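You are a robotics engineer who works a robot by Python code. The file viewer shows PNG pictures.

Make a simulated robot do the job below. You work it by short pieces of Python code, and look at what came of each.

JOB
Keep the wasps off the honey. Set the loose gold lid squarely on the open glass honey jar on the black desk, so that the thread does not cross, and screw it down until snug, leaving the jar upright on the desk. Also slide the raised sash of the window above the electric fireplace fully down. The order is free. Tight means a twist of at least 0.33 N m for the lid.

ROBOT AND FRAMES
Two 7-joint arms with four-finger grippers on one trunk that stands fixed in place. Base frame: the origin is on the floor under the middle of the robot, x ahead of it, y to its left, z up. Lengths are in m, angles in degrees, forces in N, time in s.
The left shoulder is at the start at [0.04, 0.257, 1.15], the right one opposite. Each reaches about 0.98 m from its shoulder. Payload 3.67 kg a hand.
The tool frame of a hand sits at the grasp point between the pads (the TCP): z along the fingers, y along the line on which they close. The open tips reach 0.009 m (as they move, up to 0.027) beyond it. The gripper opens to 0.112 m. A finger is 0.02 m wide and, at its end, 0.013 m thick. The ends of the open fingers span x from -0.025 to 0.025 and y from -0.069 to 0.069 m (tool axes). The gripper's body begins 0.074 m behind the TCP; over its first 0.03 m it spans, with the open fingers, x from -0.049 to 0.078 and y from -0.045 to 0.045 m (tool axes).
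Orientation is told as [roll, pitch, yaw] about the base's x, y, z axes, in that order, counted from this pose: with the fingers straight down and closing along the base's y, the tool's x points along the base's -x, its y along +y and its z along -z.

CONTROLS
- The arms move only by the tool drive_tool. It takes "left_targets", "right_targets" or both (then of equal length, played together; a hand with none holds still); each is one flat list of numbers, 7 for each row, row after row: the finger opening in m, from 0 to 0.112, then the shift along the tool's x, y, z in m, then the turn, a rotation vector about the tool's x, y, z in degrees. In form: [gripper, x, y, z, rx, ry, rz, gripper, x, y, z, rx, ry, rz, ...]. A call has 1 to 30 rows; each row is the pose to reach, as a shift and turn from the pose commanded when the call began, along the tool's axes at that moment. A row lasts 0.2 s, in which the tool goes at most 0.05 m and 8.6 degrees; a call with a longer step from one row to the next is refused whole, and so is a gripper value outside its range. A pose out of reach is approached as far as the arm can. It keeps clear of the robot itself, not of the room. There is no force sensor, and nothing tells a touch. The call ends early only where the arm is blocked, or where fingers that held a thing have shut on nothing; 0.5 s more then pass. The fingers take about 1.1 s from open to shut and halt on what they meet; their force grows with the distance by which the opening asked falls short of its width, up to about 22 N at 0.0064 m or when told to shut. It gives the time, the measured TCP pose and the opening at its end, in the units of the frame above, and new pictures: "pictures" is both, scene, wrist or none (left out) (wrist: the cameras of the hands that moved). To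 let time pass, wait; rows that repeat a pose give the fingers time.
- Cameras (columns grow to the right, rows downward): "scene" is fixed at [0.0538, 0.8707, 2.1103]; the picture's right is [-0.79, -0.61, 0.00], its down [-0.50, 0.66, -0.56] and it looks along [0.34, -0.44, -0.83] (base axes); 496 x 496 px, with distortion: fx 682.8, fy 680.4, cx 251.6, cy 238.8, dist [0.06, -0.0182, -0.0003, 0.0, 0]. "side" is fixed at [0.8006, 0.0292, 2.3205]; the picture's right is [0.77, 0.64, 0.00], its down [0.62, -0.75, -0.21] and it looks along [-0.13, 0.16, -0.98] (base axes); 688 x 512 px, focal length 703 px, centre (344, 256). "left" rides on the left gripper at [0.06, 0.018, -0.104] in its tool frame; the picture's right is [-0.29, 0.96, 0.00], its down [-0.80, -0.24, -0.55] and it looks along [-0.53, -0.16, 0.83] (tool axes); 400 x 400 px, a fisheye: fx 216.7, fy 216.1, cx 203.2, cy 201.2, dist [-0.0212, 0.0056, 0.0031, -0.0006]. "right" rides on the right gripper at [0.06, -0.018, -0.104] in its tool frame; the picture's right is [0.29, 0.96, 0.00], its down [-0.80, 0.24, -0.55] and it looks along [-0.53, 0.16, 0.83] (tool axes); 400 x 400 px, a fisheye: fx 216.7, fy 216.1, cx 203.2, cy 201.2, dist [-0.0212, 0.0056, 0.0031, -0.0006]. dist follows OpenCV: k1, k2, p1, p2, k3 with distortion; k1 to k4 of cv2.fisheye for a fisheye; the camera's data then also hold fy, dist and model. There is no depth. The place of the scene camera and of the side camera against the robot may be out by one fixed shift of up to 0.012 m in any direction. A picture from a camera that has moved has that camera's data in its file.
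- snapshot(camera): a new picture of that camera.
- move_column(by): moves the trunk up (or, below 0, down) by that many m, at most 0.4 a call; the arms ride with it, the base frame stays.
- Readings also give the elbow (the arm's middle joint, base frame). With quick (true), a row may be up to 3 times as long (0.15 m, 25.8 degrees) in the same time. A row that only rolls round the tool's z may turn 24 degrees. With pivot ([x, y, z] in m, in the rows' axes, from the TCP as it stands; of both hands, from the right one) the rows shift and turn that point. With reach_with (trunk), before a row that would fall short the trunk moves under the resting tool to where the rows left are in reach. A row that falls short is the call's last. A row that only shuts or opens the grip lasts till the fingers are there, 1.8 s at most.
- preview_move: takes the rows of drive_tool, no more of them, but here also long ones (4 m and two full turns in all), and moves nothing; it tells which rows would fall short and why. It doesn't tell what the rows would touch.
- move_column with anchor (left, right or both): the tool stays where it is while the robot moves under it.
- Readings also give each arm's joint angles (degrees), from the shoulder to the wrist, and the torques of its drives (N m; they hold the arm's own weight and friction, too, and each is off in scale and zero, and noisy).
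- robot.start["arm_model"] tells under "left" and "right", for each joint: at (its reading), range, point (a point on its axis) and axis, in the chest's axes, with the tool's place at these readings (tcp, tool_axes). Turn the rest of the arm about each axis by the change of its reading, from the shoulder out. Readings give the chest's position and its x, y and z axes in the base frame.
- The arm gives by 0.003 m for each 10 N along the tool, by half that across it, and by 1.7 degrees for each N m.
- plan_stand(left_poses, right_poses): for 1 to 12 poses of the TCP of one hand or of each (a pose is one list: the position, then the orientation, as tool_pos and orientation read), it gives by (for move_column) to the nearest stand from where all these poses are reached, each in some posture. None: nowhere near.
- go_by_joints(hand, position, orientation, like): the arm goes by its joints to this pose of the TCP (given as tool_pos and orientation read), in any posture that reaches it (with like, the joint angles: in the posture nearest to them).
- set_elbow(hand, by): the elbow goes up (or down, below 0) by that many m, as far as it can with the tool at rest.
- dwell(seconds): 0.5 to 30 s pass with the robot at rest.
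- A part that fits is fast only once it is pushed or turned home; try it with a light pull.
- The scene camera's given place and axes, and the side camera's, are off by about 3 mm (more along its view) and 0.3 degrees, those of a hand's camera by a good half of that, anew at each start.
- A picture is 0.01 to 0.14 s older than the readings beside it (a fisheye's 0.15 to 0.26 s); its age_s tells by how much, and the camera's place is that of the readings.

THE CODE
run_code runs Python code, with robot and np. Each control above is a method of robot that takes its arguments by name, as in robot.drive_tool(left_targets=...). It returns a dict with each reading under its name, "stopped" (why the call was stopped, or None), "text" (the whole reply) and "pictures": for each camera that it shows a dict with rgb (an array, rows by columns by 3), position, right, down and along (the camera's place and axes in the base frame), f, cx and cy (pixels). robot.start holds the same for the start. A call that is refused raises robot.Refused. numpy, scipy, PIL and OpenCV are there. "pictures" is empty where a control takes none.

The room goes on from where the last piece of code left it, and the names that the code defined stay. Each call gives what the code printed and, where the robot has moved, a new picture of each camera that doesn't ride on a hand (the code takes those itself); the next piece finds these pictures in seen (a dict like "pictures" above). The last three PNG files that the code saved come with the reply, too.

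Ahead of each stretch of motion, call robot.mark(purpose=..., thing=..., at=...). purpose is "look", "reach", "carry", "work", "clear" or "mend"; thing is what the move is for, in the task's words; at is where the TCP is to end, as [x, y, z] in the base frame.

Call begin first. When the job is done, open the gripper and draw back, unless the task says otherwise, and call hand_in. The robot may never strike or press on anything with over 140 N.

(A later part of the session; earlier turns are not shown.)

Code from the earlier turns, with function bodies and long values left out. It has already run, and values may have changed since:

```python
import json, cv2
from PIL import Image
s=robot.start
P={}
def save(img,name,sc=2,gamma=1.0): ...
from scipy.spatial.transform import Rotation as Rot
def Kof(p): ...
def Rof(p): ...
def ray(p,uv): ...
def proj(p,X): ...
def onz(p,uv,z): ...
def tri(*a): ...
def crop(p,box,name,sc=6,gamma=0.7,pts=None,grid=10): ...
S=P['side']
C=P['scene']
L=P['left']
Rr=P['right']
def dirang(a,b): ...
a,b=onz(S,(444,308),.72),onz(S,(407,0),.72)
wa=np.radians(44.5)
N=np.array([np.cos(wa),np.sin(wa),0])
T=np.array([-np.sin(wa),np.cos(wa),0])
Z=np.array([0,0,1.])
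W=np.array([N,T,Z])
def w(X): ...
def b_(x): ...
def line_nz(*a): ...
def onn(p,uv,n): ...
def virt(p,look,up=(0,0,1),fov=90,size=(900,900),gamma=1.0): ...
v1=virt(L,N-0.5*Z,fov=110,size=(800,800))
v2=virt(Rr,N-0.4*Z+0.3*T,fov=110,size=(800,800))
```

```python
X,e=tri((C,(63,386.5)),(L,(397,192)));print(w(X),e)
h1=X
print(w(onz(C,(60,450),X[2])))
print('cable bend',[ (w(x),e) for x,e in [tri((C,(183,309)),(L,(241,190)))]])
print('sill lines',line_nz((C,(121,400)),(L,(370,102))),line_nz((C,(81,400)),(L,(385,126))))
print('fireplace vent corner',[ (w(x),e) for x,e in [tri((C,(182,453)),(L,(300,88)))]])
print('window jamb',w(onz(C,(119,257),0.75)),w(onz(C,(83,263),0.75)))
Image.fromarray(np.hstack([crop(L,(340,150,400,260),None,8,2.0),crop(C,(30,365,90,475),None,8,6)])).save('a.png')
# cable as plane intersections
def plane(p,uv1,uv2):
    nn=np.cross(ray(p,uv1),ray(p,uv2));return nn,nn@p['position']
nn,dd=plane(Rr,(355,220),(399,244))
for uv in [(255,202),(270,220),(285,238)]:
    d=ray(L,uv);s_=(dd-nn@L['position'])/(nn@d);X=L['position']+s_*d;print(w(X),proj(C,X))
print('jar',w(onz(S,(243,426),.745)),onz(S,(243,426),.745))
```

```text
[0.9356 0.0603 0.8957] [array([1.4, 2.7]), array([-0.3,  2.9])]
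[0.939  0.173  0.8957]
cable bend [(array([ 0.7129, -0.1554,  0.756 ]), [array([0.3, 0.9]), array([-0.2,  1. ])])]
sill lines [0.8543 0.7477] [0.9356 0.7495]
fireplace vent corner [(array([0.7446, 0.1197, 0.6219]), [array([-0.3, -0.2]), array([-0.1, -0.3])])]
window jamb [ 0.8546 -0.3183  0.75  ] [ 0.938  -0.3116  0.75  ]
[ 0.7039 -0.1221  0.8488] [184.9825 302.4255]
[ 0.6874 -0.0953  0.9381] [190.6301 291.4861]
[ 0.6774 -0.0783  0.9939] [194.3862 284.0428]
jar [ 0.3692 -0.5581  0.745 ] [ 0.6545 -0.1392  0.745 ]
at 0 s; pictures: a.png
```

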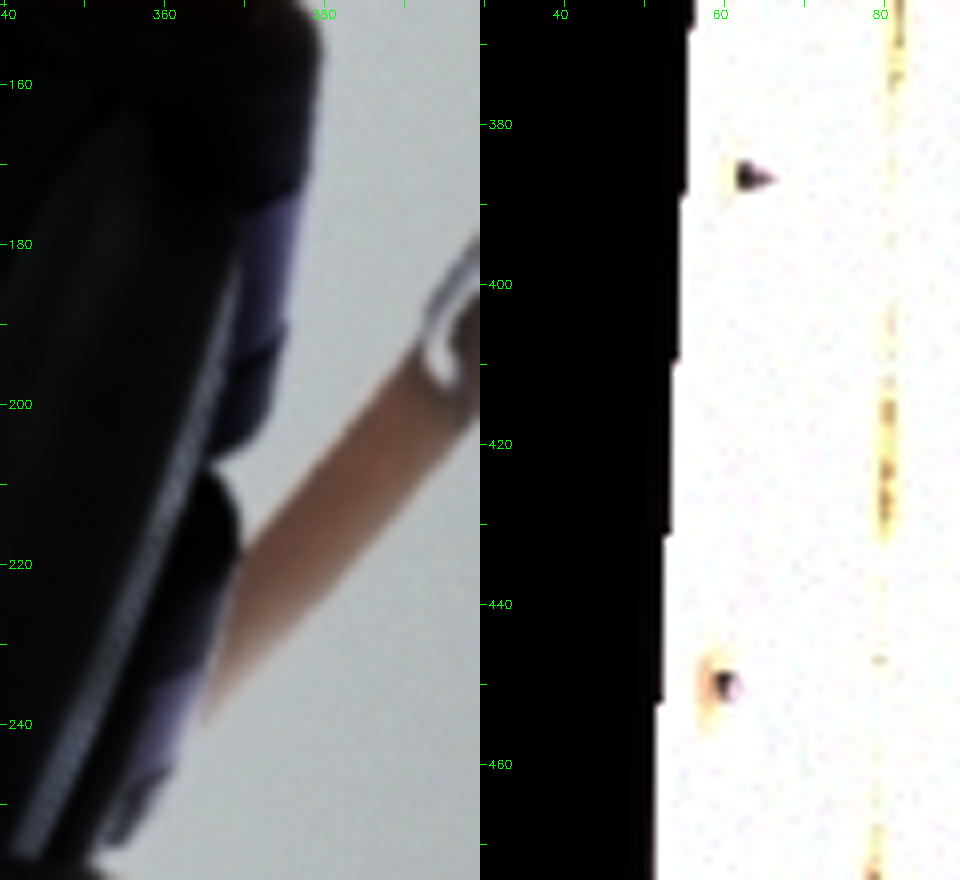

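```python
from scipy.spatial.transform import Slerp
from scipy.interpolate import CubicSpline, PchipInterpolator
R0=np.diag([-1.,1,-1])
def o2R(o): return Rot.from_euler('xyz',o,degrees=True).as_matrix()@R0
def R2o(R): return Rot.from_matrix(R@R0.T).as_euler('xyz',degrees=True)
def mkR(z,x):
    z=np.array(z,float);z/=np.linalg.norm(z);x=np.array(x,float);x=x-z*(x@z);x/=np.linalg.norm(x);return np.c_[x,np.cross(z,x),z]
last=dict(robot.start)
cmd={h:[np.array(last[h+'_tool_pos']),o2R(last[h+'_orientation']),0.112] for h in('left','right')}
def meas(h): return np.array(last[h+'_tool_pos']),o2R(last[h+'_orientation'])
def show(r,hs=('left','right')):
    print('t',r['clock'],'stopped',r['stopped'],'chest',r['chest position'])
    for h in hs:
        print(h,r[h+'_tool_pos'],'w',w(r[h+'_tool_pos']),r[h+'_orientation'],'gap',r[h+'_finger_gap'],'err mm',np.round((np.array(r[h+'_tool_pos'])-cmd[h][0])*1000,1))
        print('   q',r[h+'_joint angles'],'tau',r[h+'_joint torques'],'elbow',r[h+'_elbow'])
def torows(h,poses):
    p0,Rc,_=cmd[h];out=[]
    for p,R,g in poses:
        out+=[float(g)]+list(map(float,Rc.T@(p-p0)))+list(map(float,Rot.from_matrix(Rc.T@R).as_rotvec(degrees=True)))
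    return out
def path(h,wps,v=0.04,wv=7.5,n=None,start=None):
    # smooth path through waypoints (p,R,g) with eased ends
    pts=[tuple(start or cmd[h])]+[(np.array(p,float),R,g) for p,R,g in wps]
    seg=[max(np.linalg.norm(b[0]-a[0])/v,np.degrees(Rot.from_matrix(a[1].T@b[1]).magnitude())/wv,0.3) for a,b in zip(pts,pts[1:])]
    k=np.r_[0,np.cumsum(seg)]
    fp=PchipInterpolator(k,np.array([p[0] for p in pts]));fr=Slerp(k,Rot.from_matrix([p[1] for p in pts]))
    if n is None: n=int(np.ceil(k[-1]))+2
    wt=np.ones(n)
    if n>=4: wt[0]=wt[-1]=0.4; wt[1]=wt[-2]=0.8
    ss=np.clip(np.cumsum(wt)/wt.sum()*k[-1],0,k[-1])
    return [(fp(s_),fr(s_).as_matrix(),float(np.interp(s_,k,[p[2] for p in pts]))) for s_ in ss]
def drive(left=None,right=None,pictures=None,quiet=False,**kw):
    global last
    a={}
    if left: a['left_targets']=torows('left',left)
    if right: a['right_targets']=torows('right',right)
    if pictures: a['pictures']=pictures
    r=robot.drive_tool(**a,**kw); last=r
    for h,ps in(('left',left),('right',right)):
        if ps: cmd[h]=[np.array(ps[-1][0]),ps[-1][1],ps[-1][2]]
    if r['stopped']: print(r['text'])
    if not quiet: show(r,[h for h,ps in(('left',left),('right',right)) if ps])
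    return r
def prev(left=None,right=None):
    a={}
    if left: a['left_targets']=torows('left',left)
    if right: a['right_targets']=torows('right',right)
    r=robot.preview_move(**a);print(r['text']);return r
def snap(c): return robot.snapshot(camera=c)['pictures'][c]
def Rwin(p): p=np.radians(p); return mkR(N*np.cos(p)-Z*np.sin(p),T)
print(R2o(Rwin(35)))
ps=path('left',[(b_([0.77,0.117,0.99]),Rwin(35),0.06)])
print(len(ps))
r=prev(left=ps+[(b_([0.91,0.117,0.89]),Rwin(35),0.06),(b_([0.91,0.117,0.78]),Rwin(35),0.06)])
print(r.keys())
```

```text
[ 55.    0.  -45.5]
12
every row is in reach
dict_keys(['stopped', 'text', 'every row is in reach', 'pictures'])
at 0 s; pictures: scene, side
```

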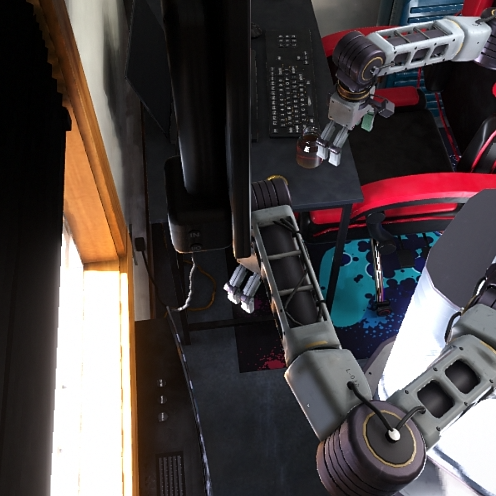

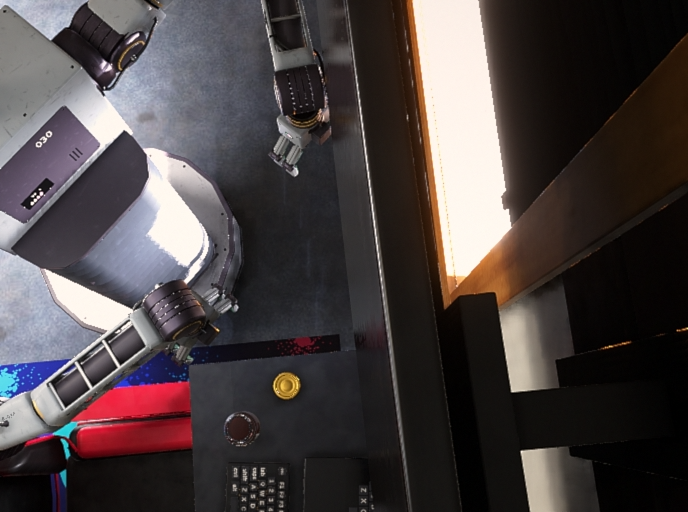

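```python
print('blind',onn(C,(60,240),0.85),onn(S,(490,90),0.85))
nn,dd=plane(Rr,(355,220),(399,244))
for uv in [(185,306),(189,295),(190,280),(193,266),(192,253)]:
    d=ray(C,uv);s_=(dd-nn@C['position'])/(nn@d);X=C['position']+s_*d;print(w(X),proj(L,X),proj(S,X))
crop(Rr,(320,180,400,280),'a.png',8,1.0)
crop(C,(150,220,290,330),'b.png',7,0.6)
```

```text
blind [0.85   0.0184 1.3158] [ 0.85   -0.0945  1.3431]
[ 0.7071 -0.1466  0.789 ] [243.2658 194.9434] [380.0283 225.582 ]
[ 0.6922 -0.1047  0.9085] [263.5674 213.0133] [373.8521 192.3938]
[ 0.6819 -0.0317  1.0878] [361.5484 283.5215] [368.6165 126.6966]
[0.6718 0.011  1.2004] [486.9552 396.2863] [362.6799  78.4393]
[0.6689 0.0585 1.3102] [-1000. -1000.] [359.8504  19.2591]
at 0 s; pictures: a.png, b.png
```

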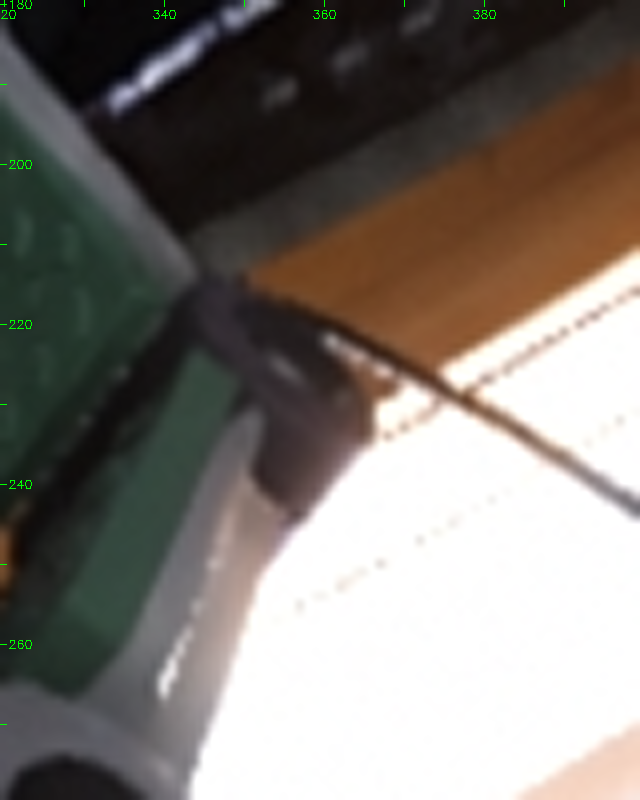

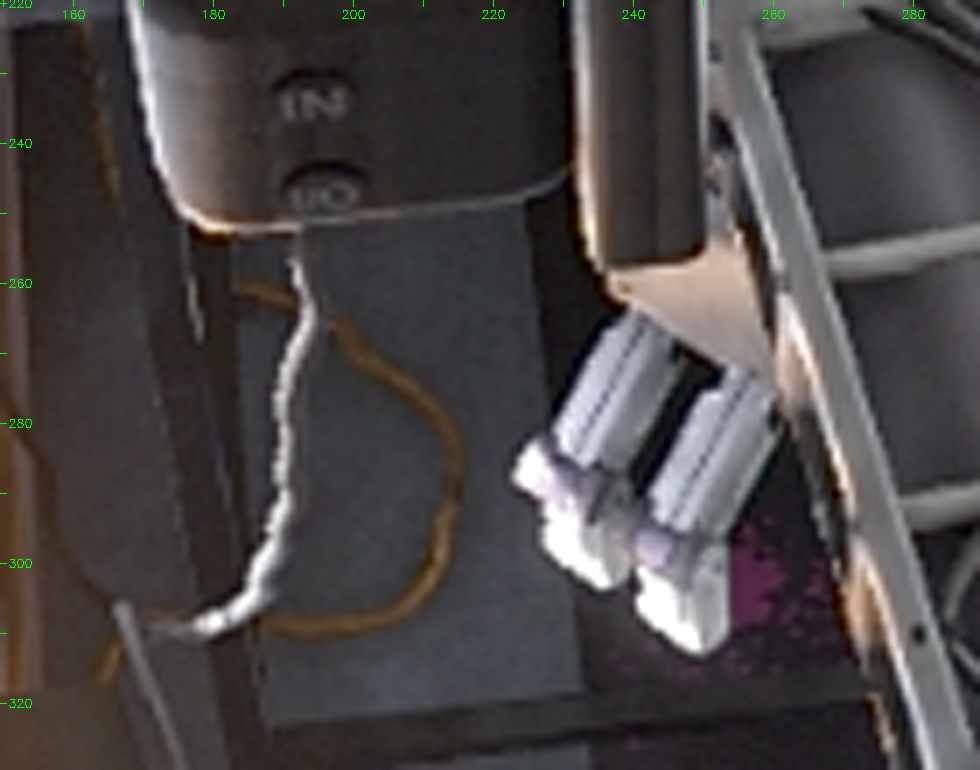

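```python
tgt=b_([0.78,0.117,0.98])
Rm=Slerp([0,1],Rot.from_matrix([cmd['left'][1],Rwin(35)]))(0.45).as_matrix()
ps=path('left',[(b_([0.61,0.075,1.015]),Rm,0.085),(tgt,Rwin(35),0.055)])
robot.mark(purpose='reach',thing='handle of the raised window sash',at=list(map(float,tgt)))
r=drive(left=ps)
L1=snap('left')
crop(L1,(0,0,400,400),'a.png',3,1.3,grid=20)
```

```text
t 4.7 stopped None chest [0.0041, 0.0013, 1.1483]
left [0.4707, 0.6308, 0.9819] w [0.7779 0.12   0.9819] [55.0, 0.1, -45.5] gap 0.0542 err mm [-3.6  0.6  1.9]
   q [-39.2, 58.8, 45.9, 128.5, 25.9, -75.7, -31.8] tau [6.1, 13.89, 17.2, 6.9, -1.03, 0.83, 0.03] elbow [-0.045, 0.5689, 1.012]
at 5 s; pictures: scene, side, a.png
```

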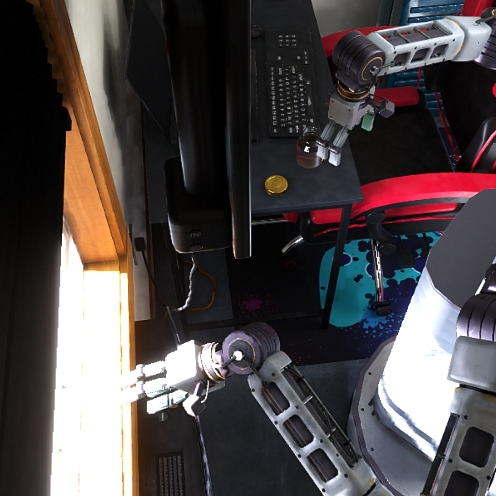

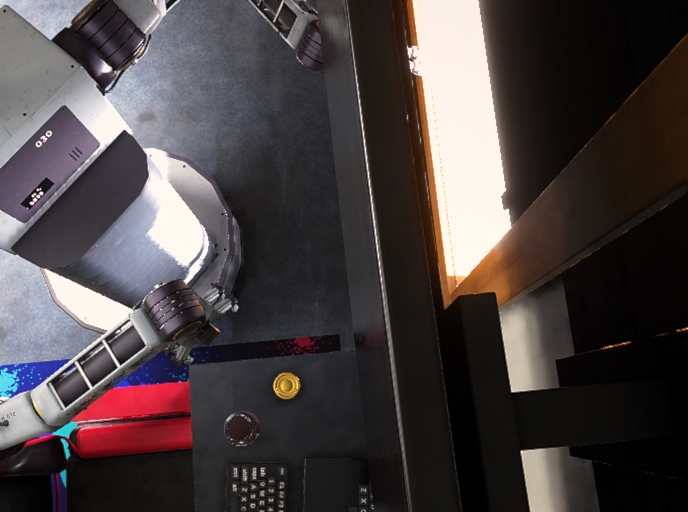

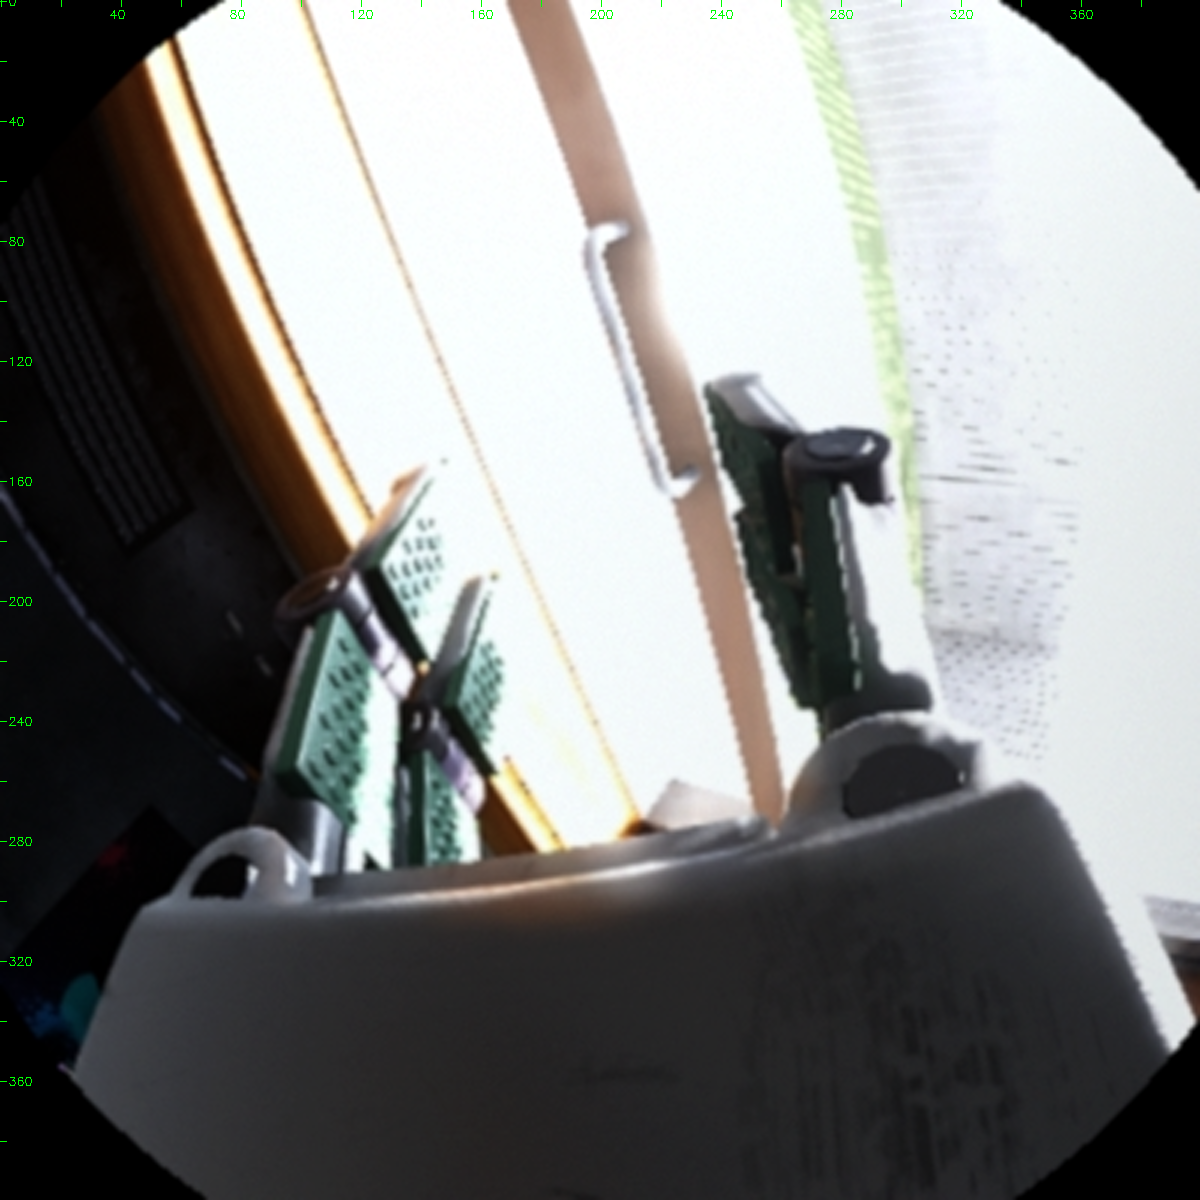

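```python
crop(L1,(170,55,260,185),'a.png',8,2.0)
print(w(L1['position']))
for a in [((L1,(229,157.5)),(L,(397,199)),(C,(62.5,386.5))),((L1,(229,157.5)),(C,(62.5,386.5))),((L1,(207,76)),(C,(59.5,450))),((L1,(229,157.5)),(L,(397,199)))]:
    X,e=tri(*a);print('post base',w(X),e)
X,e=tri((L1,(223,162)),(L,(393.5,192)));print('bar end',w(X),e)
for n in (0.93,0.94,0.95):
    print(n,'rail bottom',onn(L1,(236,200),n),onn(L1,(183,40),n),'top',onn(L1,(248,200),n),onn(L1,(204,40),n),'posts',onn(L1,(229,157.5),n),onn(L1,(207,76),n))
print('sill line',line_nz((C,(81,400)),(L1,(161,160))), line_nz((C,(121,400)),(L1,(91,125))))
print('rail bot',line_nz((L1,(236,200)),(L,(385,201.5)),(Rr,(385,277))))
for z in (0.88,0.89,0.9): print(w(onz(L1,(209,122),z)))
v=virt(L1,N-0.5*Z,fov=100,size=(900,900),gamma=2.5);Image.fromarray(v['rgb']).save('b.png')
```

```text
[0.704  0.1805 1.0558]
post base [0.9403 0.0563 0.8958] [array([2.7, 1.6]), array([-0.7, -1.7]), array([-0.6,  1. ])]
post base [0.9406 0.0559 0.8922] [array([0.8, 1.8]), array([-0.3,  1.5])]
post base [0.9386 0.176  0.8975] [array([1.3, 1.4]), array([0.4, 1.4])]
post base [0.9469 0.0561 0.8916] [array([ 2.4, -0.3]), array([-1. , -1.3])]
bar end [0.9262 0.059  0.8904] [array([ 0.3, -0. ]), array([-0.1, -0.1])]
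0.93 rail bottom [ 0.93   -0.0097  0.8918] [0.93   0.2338 0.8853] top [ 0.93   -0.0065  0.9135] [0.93   0.2232 0.9139] posts [0.93   0.0642 0.8991] [0.93   0.1783 0.902 ]
0.94 rail bottom [ 0.94   -0.0181  0.8846] [0.94   0.2361 0.8777] top [ 0.94   -0.0148  0.9072] [0.94   0.2251 0.9077] posts [0.94   0.0591 0.8921] [0.94   0.1782 0.8952]
0.95 rail bottom [ 0.95   -0.0265  0.8773] [0.95   0.2385 0.8702] top [ 0.95   -0.023   0.9009] [0.95   0.2269 0.9014] posts [0.95   0.0539 0.8852] [0.95   0.1781 0.8884]
sill line [0.9359 0.7479] [0.8617 0.6987]
rail bot [0.9746 0.8584]
[0.9347 0.1165 0.88  ]
[0.9216 0.1202 0.89  ]
[0.9085 0.1238 0.9   ]
at 5 s; pictures: a.png, b.png
```

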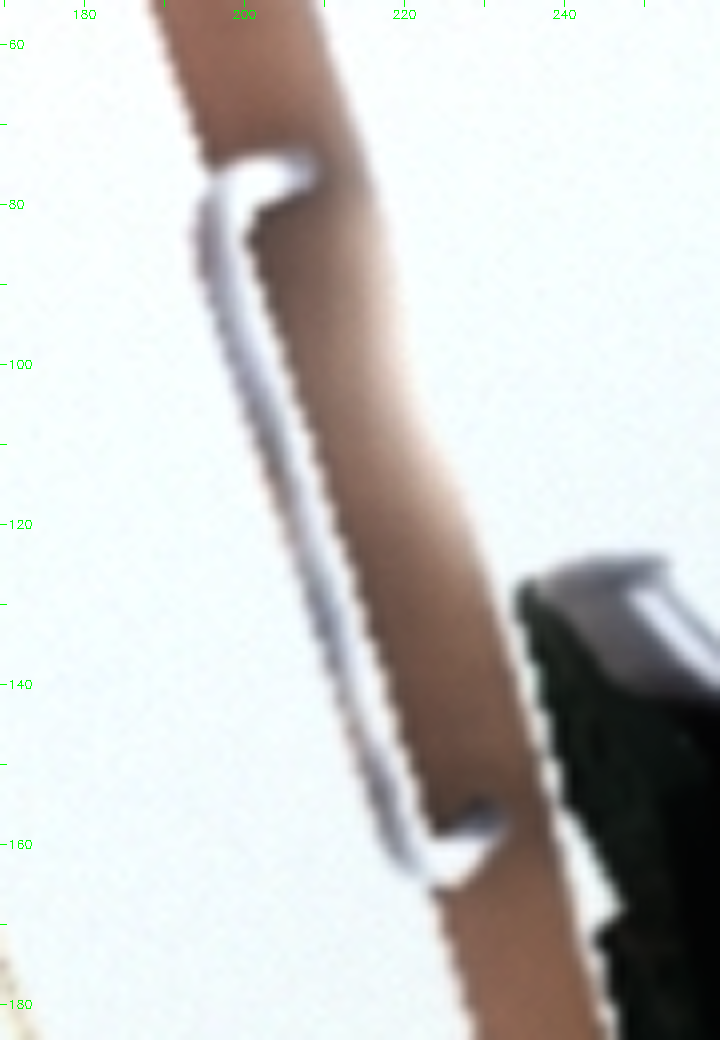

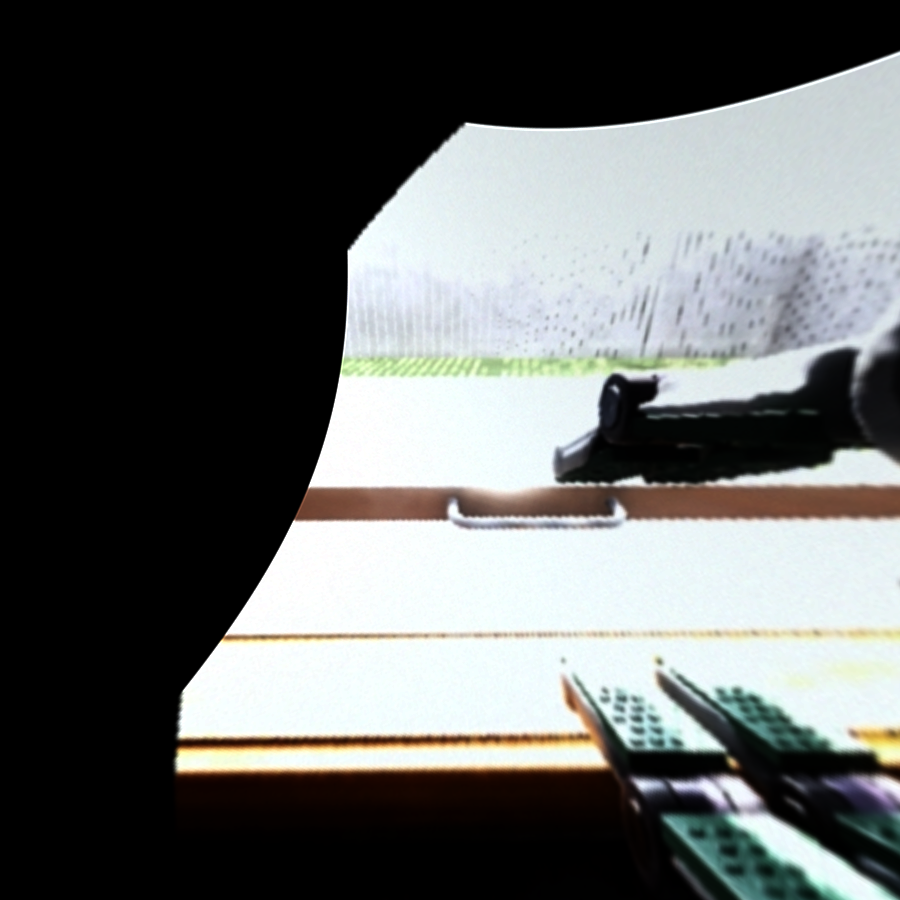

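```python
def avg(c,n=8):
    ps=[snap(c) for i in range(n)];p=dict(ps[-1]);p['rgbf']=np.mean([q['rgb'].astype(float) for q in ps],0);p['rgb']=np.round(p['rgbf']).astype(np.uint8);return p
L1=avg('left');C1=avg('scene')
def stretch(p,lo,hi): return (np.clip((p.get('rgbf',p['rgb'].astype(float))-lo)/(hi-lo),0,1)*255).astype(np.uint8)
crop(stretch(L1,215,255),(100,0,300,300),'a.png',4,1.0)
crop(stretch(C1,215,255),(30,190,140,300),'b.png',8,1.0)
X,e=tri((L1,(225,259.5)),(C1,(66,269)));print(w(X),e)
print(onn(L1,(214,272),0.938),onn(L1,(225,259.5),0.938))
print(robot.snapshot(camera='left').keys())
```

```text
[ 0.9786 -0.281   0.7688] [array([-0.3,  3.1]), array([-2.9,  2.7])]
[ 0.938  -0.2785  0.7591] [ 0.938  -0.1988  0.8156]
dict_keys(['stopped', 'text', 'taken', 'pictures'])
at 5 s; pictures: a.png, b.png
```

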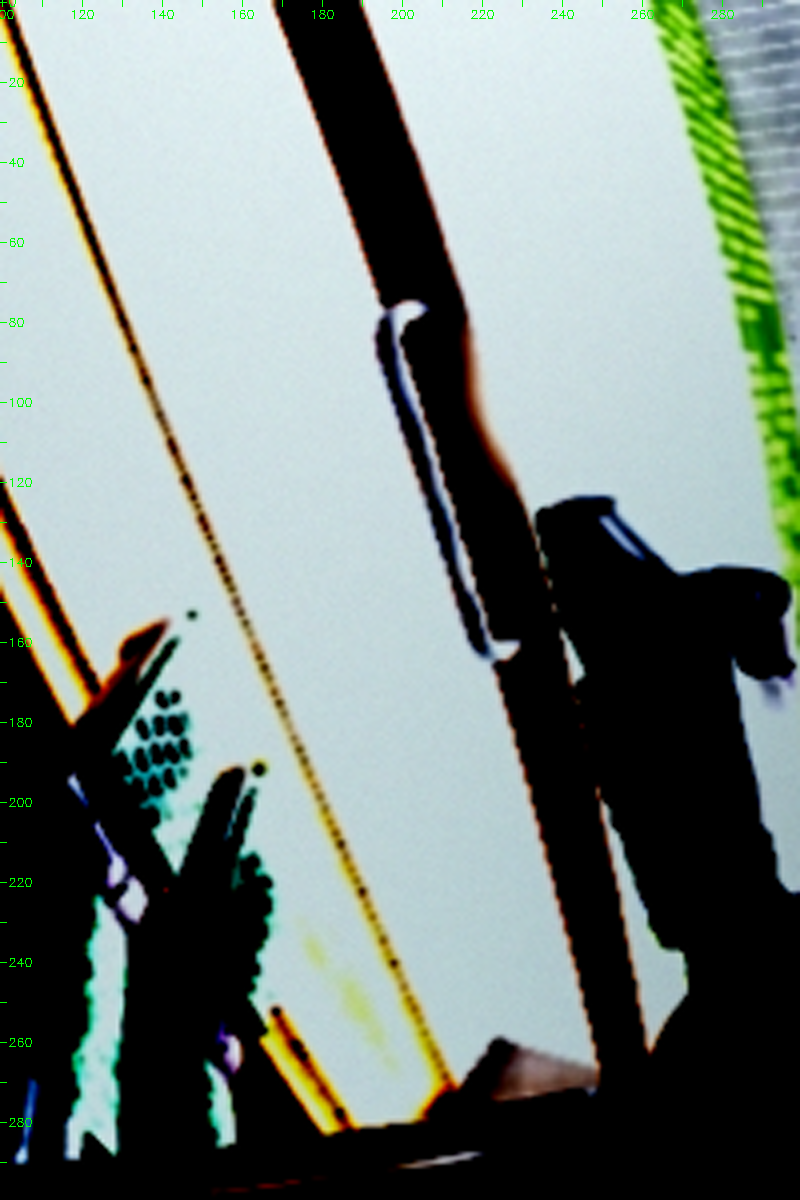

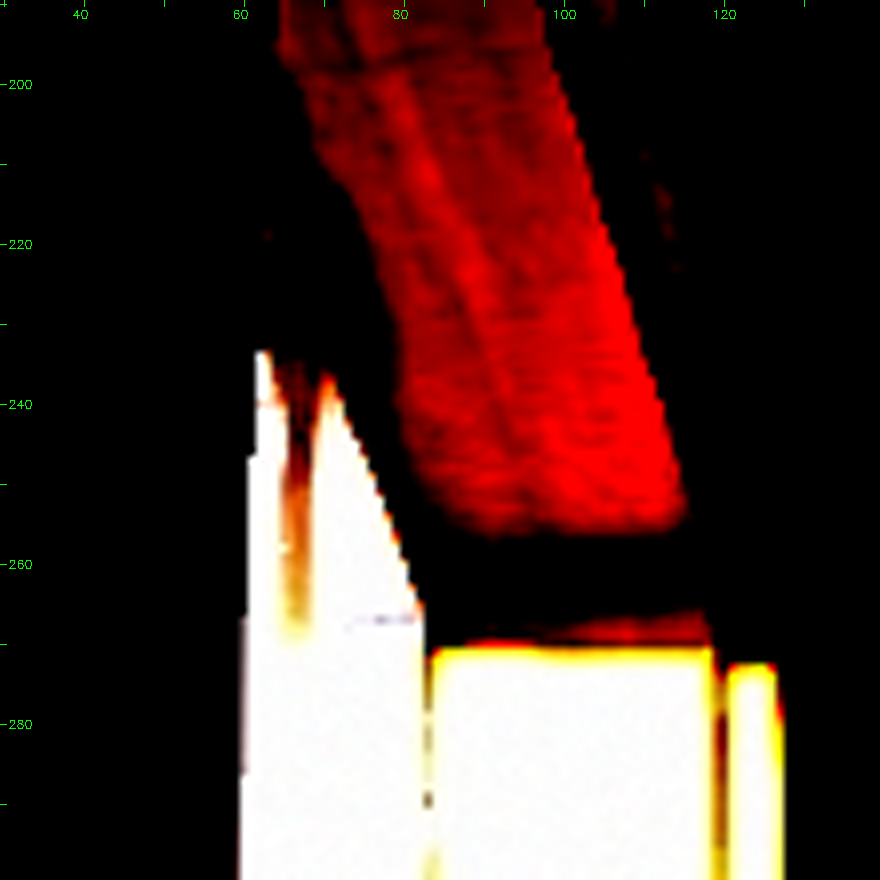

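```python
def toolplane(p,tp,R,x,yr=(-0.09,0.09),zr=(-0.08,0.04),res=0.0002,gamma=0.7):
    ys=np.arange(*yr,res);zs=np.arange(*zr,res);Y,Zz=np.meshgrid(ys,zs)
    X=tp+np.stack([np.full_like(Y,x),Y,Zz],-1).reshape(-1,3)@R.T
    uv=proj(p,X).reshape(*Y.shape,2).astype(np.float32)
    im=cv2.remap(p['rgb'],uv[...,0],uv[...,1],cv2.INTER_CUBIC);im=((im/255.)**gamma*255).astype(np.uint8)
    for y in np.arange(yr[0],yr[1],0.01):
        u=int(round((y-yr[0])/res));cv2.putText(im,'%d'%round(y*1000),(u-8,12),0,0.35,(255,255,0),1)
        for z in np.arange(zr[0],zr[1],0.01):
            v=int(round((z-zr[0])/res));cv2.circle(im,(u,v),1,(255,255,0),-1)
    for z in np.arange(zr[0],zr[1],0.01):
        v=int(round((z-zr[0])/res));cv2.putText(im,'%d'%round(z*1000),(2,v+4),0,0.35,(255,255,0),1)
    return im
a=toolplane(Rr,np.array(s['right_tool_pos']),o2R(s['right_orientation']),0.025)
bb=toolplane(L1,*meas('left'),0.025,gamma=1.0)
Image.fromarray(np.vstack([a,bb])).save('a.png')
```

```text
at 5 s; pictures: a.png
```

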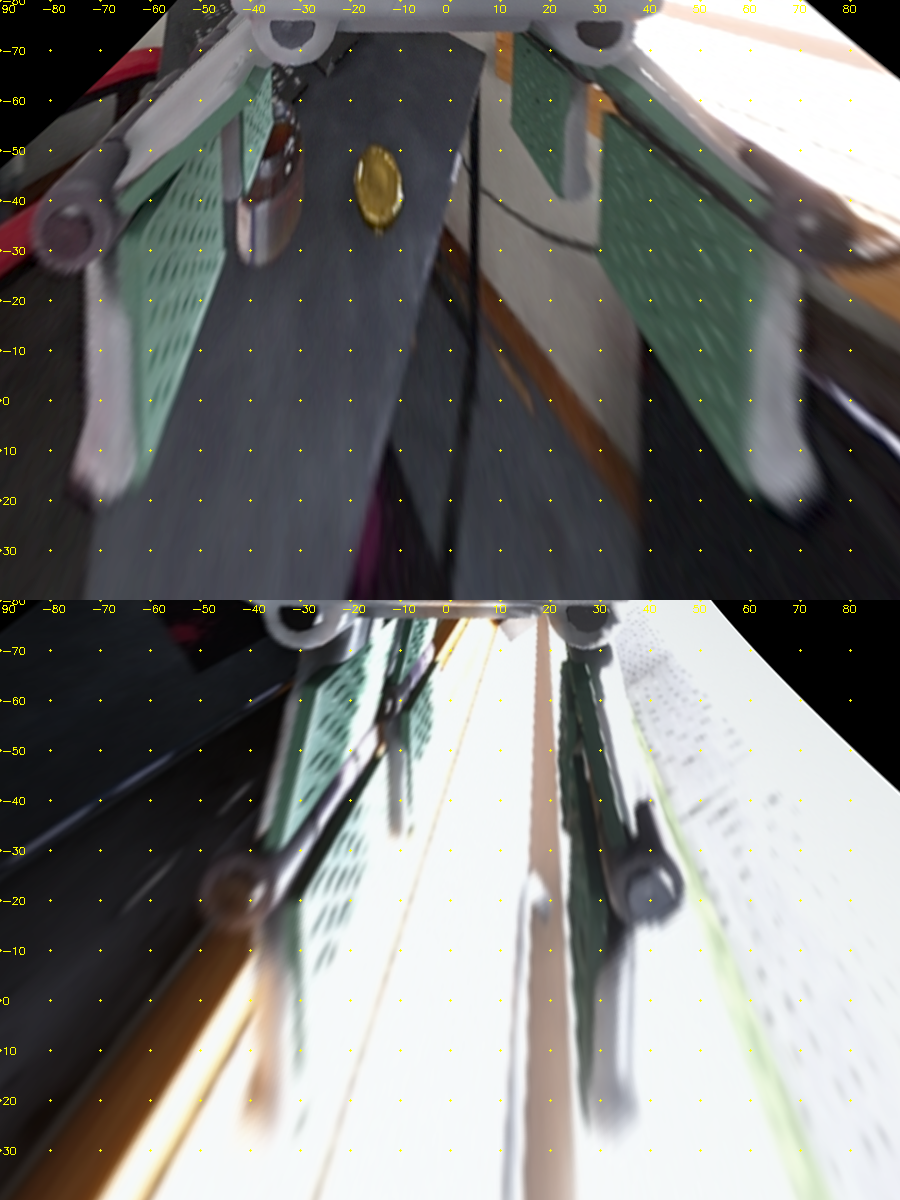

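```python
X,e=tri((C,(70,129)),(S,(501,193)));print('blind bump',w(X),e)
print(onn(L1,(390,305),0.94))
Rp=Rwin(65)
bar=np.array([0.918,0.117,0.893])
def tcp_for_nose(nose,R=Rp,ext=0.021): return b_(nose)-R[:,2]*ext
pre=tcp_for_nose(bar+[-0.004,0,0.03])
ps=path('left',[(pre,Rp,0.0)],v=0.03,wv=6)
print(len(ps),w(pre))
r=prev(left=ps+[(tcp_for_nose(bar+[0,0,-0.14]),Rp,0)])
```

```text
blind bump [ 0.8574 -0.2357  1.2735] [array([-3.4, -0.3]), array([-3.5,  0.5])]
[ 0.94   -0.2247  1.201 ]
8 [0.9051 0.117  0.942 ]
every row is in reach
at 5 s; pictures: scene, side
```

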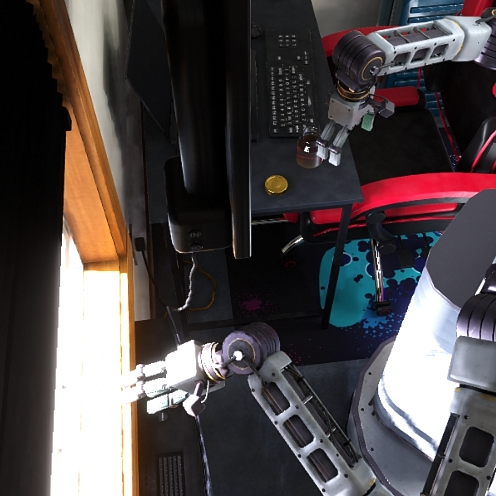

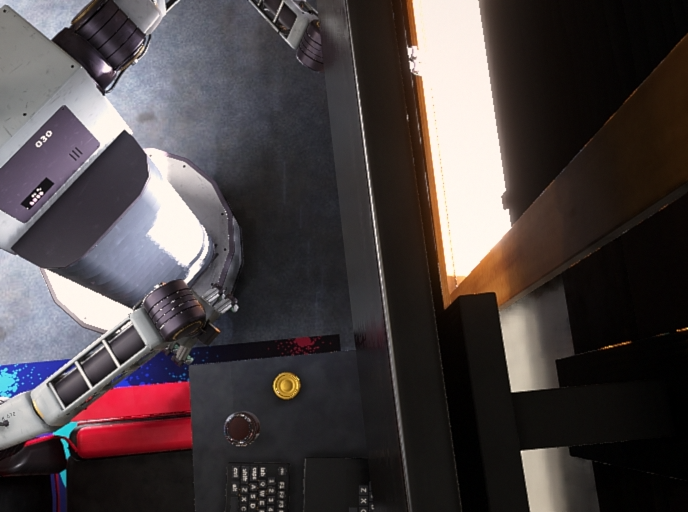

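```python
robot.mark(purpose='reach',thing='handle of the raised window sash',at=list(map(float,pre)))
r=drive(left=ps)
L2=avg('left',4)
crop(L2,(0,0,400,400),'a.png',3,1.3,grid=20)
Image.fromarray(toolplane(L2,*meas('left'),0.027,zr=(-0.04,0.09),gamma=1.3)).save('b.png')
```

```text
t 6.8 stopped None chest [0.0051, 0.0024, 1.1487]
left [0.561, 0.7188, 0.9416] w [0.9039 0.1195 0.9416] [24.8, -0.1, -45.8] gap 0.0002 err mm [-2.6  0.9 -0.4]
   q [-32.8, 96.3, 27.5, 84.9, 77.9, -66.8, -43.5] tau [12.99, 18.81, 19.71, -0.14, -0.28, 0.59, -0.01] elbow [0.0954, 0.6039, 1.1792]
at 7 s; pictures: scene, side, a.png, b.png
```

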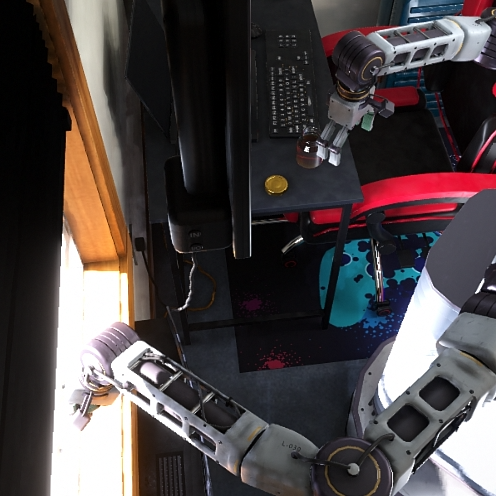

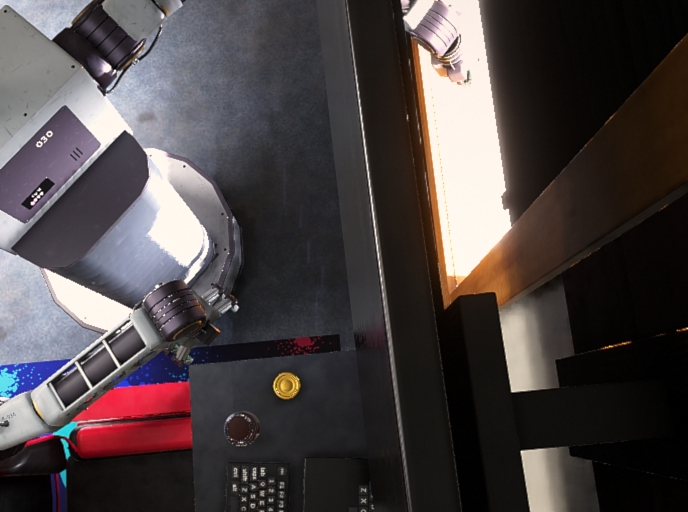

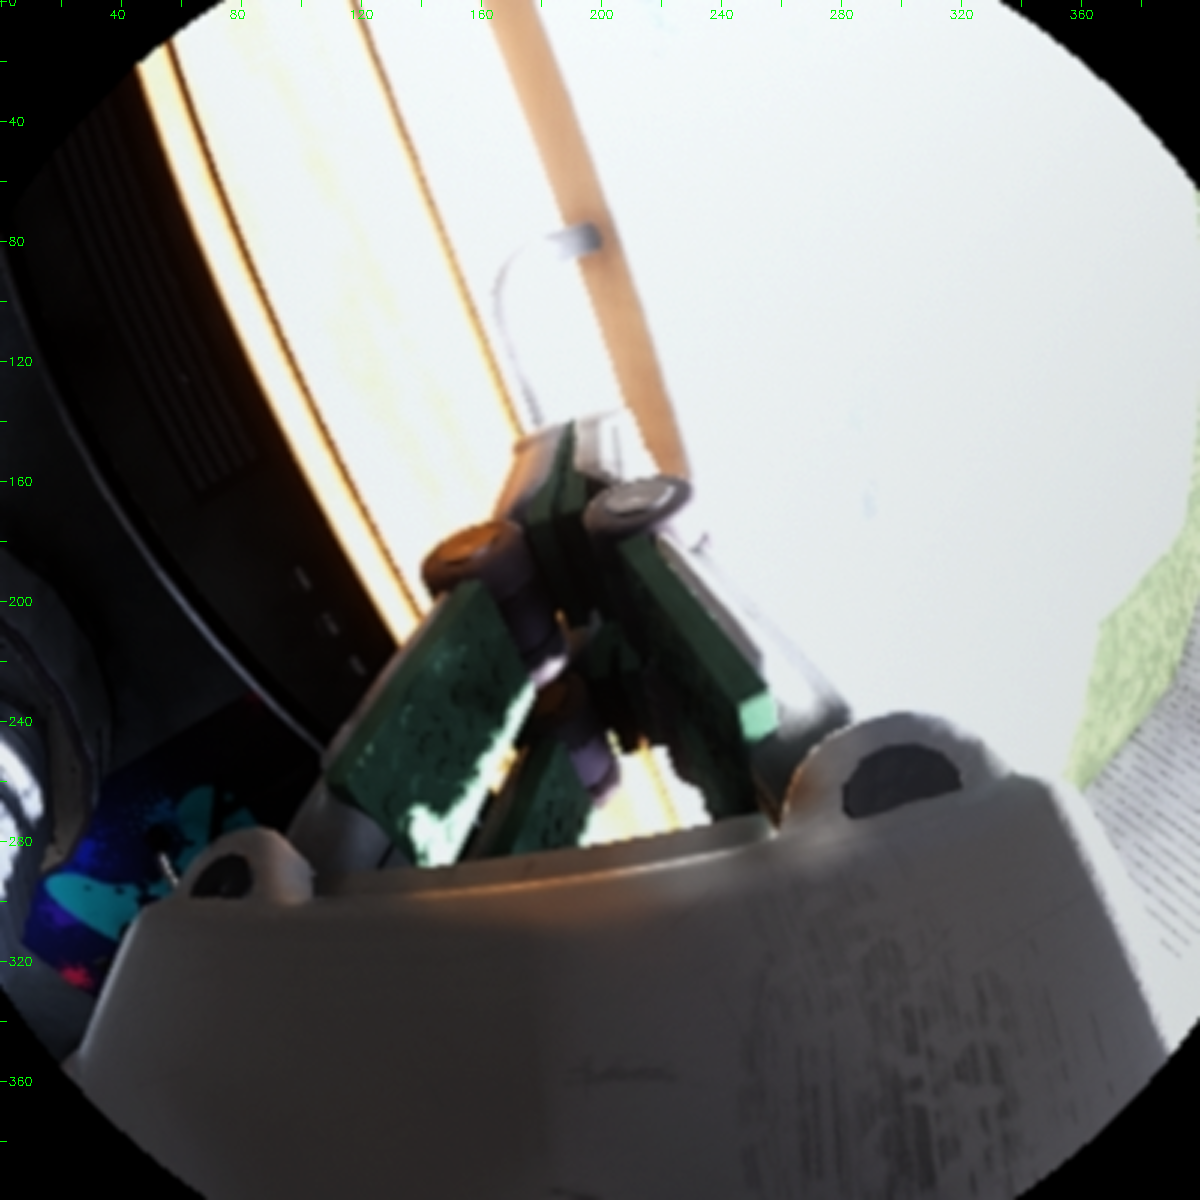

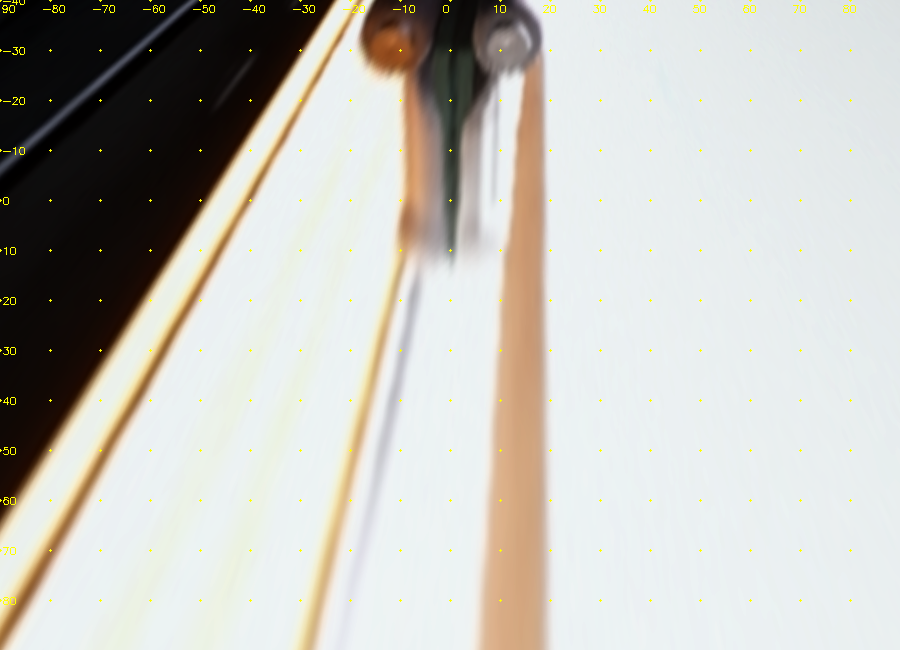

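```python
X,e=tri((L1,(208,75.5)),(L2,(198,78)));print('post base',w(X),e)
print('bar edge',line_nz((L1,(204.5,120)),(L2,(173,127))))
print('rail bottom',line_nz((L1,(182.5,40)),(L2,(176.5,40))),'top',line_nz((L1,(204,40)),(L2,(192.5,40))))
print('sill back',line_nz((L1,(148,130)),(L2,(167,130))),'sill mid',line_nz((L1,(101,128)),(L2,(99,128))))
p,R=meas('left');print('nose',w(p+R[:,2]*0.02))
Image.fromarray(np.hstack([crop(L1,(140,30,240,160),None,6,1.5),crop(L2,(140,30,240,160),None,6,2.5)])).save('a.png')
am=s['arm_model']
def fk(h,q,r=None):
    r=r or last;m=am[h];Tm=np.eye(4);pts=[];axs=[]
    for i in range(7):
        a=np.array(m['axis'][i]);a=a/np.linalg.norm(a);p=np.array(m['point'][i])
        pts.append(Tm[:3,:3]@p+Tm[:3,3]);axs.append(Tm[:3,:3]@a)
        Ri=Rot.from_rotvec(a*np.radians(q[i]-m['at'][i])).as_matrix();Ti=np.eye(4);Ti[:3,:3]=Ri;Ti[:3,3]=p-Ri@p;Tm=Tm@Ti
    Rc=np.array(r['chest axes']).T;pc=np.array(r['chest position'])
    tcp=Rc@(Tm[:3,:3]@np.array(m['tcp'])+Tm[:3,3])+pc
    return tcp,Rc@Tm[:3,:3]@np.array(m['tool_axes']).T,np.array(pts)@Rc.T+pc,np.array(axs)@Rc.T
def jac(h,r=None):
    r=r or last;tcp,R,pts,axs=fk(h,r[h+'_joint angles'],r);return np.r_[np.cross(axs,tcp-pts).T,axs.T]
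tcp,R,pts,axs=fk('left',last['left_joint angles']);print(tcp,R2o(R),last['left_tool_pos']);print(jac('left'))
r_pre=last
```

```text
post base [0.9399 0.1782 0.8969] [array([0.1, 0.2]), array([-0.1, -0.4])]
bar edge [0.9118 0.8918]
rail bottom [0.9426 0.875 ] top [0.9406 0.9073]
sill back [0.9358 0.7462] sill mid [0.8518 0.7507]
nose [0.9123 0.1194 0.9234]
[0.558  0.7174 0.9465] [ 25.0663  -0.1884 -45.7902] [0.561, 0.7188, 0.9416]
[[ 0.2026  0.2494  0.2438  0.0889  0.002   0.2109 -0.    ]
 [ 0.0004 -0.1101 -0.0594 -0.4814 -0.1938 -0.0187  0.    ]
 [ 0.5177  0.3867  0.4872 -0.0549 -0.0622  0.0651 -0.    ]
 [ 0.0001  0.8404 -0.0594 -0.0899 -0.9955  0.0098 -0.3058]
 [-1.     -0.0004 -0.994   0.0965 -0.0379 -0.9523 -0.2933]
 [ 0.0008 -0.542  -0.0915 -0.9913  0.0866 -0.305   0.9058]]
at 7 s; pictures: a.png
```

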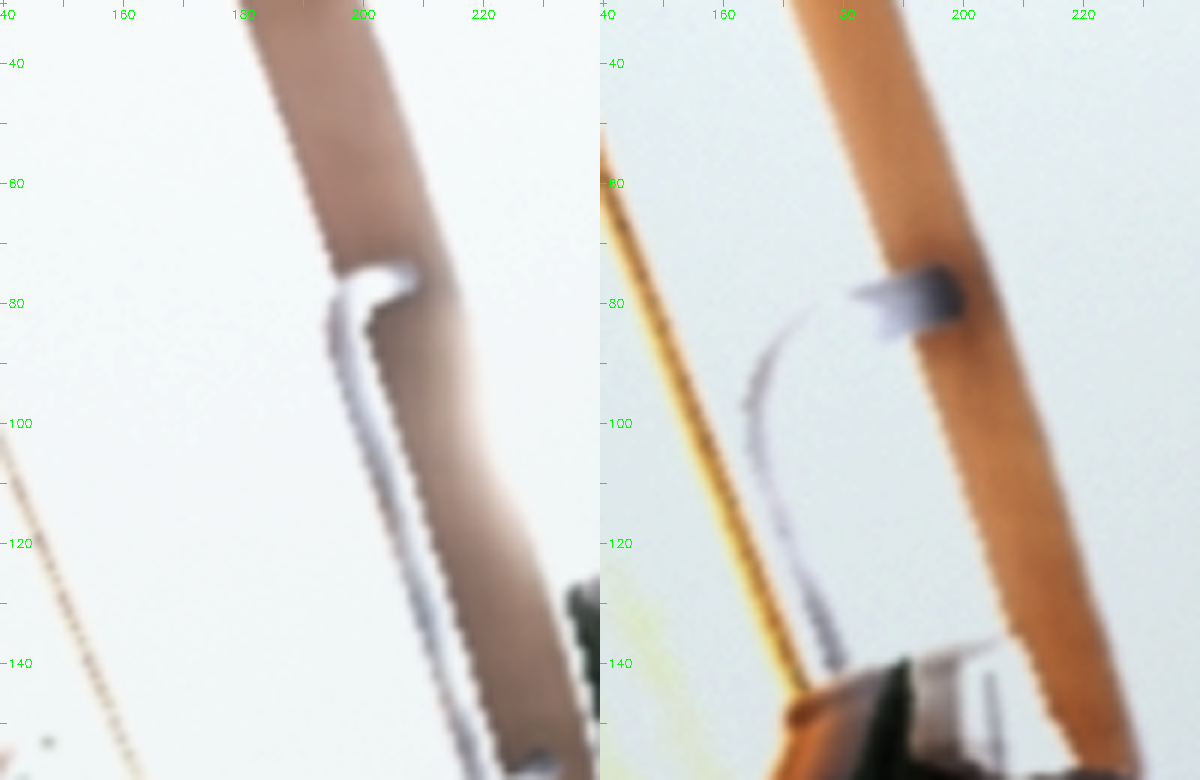

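```python
e1=tcp_for_nose([0.918,0.117,0.787])
ps=[(tcp_for_nose([n_,0.117,z_]),Rp,0.0) for n_,z_ in [(0.916,0.916),(0.918,0.907),(0.918,0.899),(0.918,0.891),(0.918,0.880),(0.918,0.866),(0.918,0.851),(0.918,0.836),(0.918,0.821),(0.918,0.807),(0.918,0.795),(0.918,0.787)]]
robot.mark(purpose='work',thing='raised window sash, pressed down by its handle',at=list(map(float,tcp_for_nose([0.918,0.117,0.768]))))
r=drive(left=ps)
L3=avg('left',4)
crop(L3,(0,0,400,400),'a.png',3,1.3,grid=20)
p,R=meas('left');print('nose',w(p+R[:,2]*0.02)); r3=last
```

```text
t 9.5 stopped None chest [0.0046, 0.0023, 1.1491]
left [0.5649, 0.722, 0.811] w [0.909 0.119 0.811] [25.4, 0.2, -45.9] gap 0.0002 err mm [-1.5  1.3  5. ]
   q [-51.9, 104.0, 23.9, 80.3, 81.9, -45.7, -36.7] tau [10.66, 12.8, 12.6, 0.1, 0.81, 0.35, 0.08] elbow [0.1371, 0.5953, 1.1857]
nose [0.9176 0.119  0.7929]
at 10 s; pictures: scene, side, a.png
```

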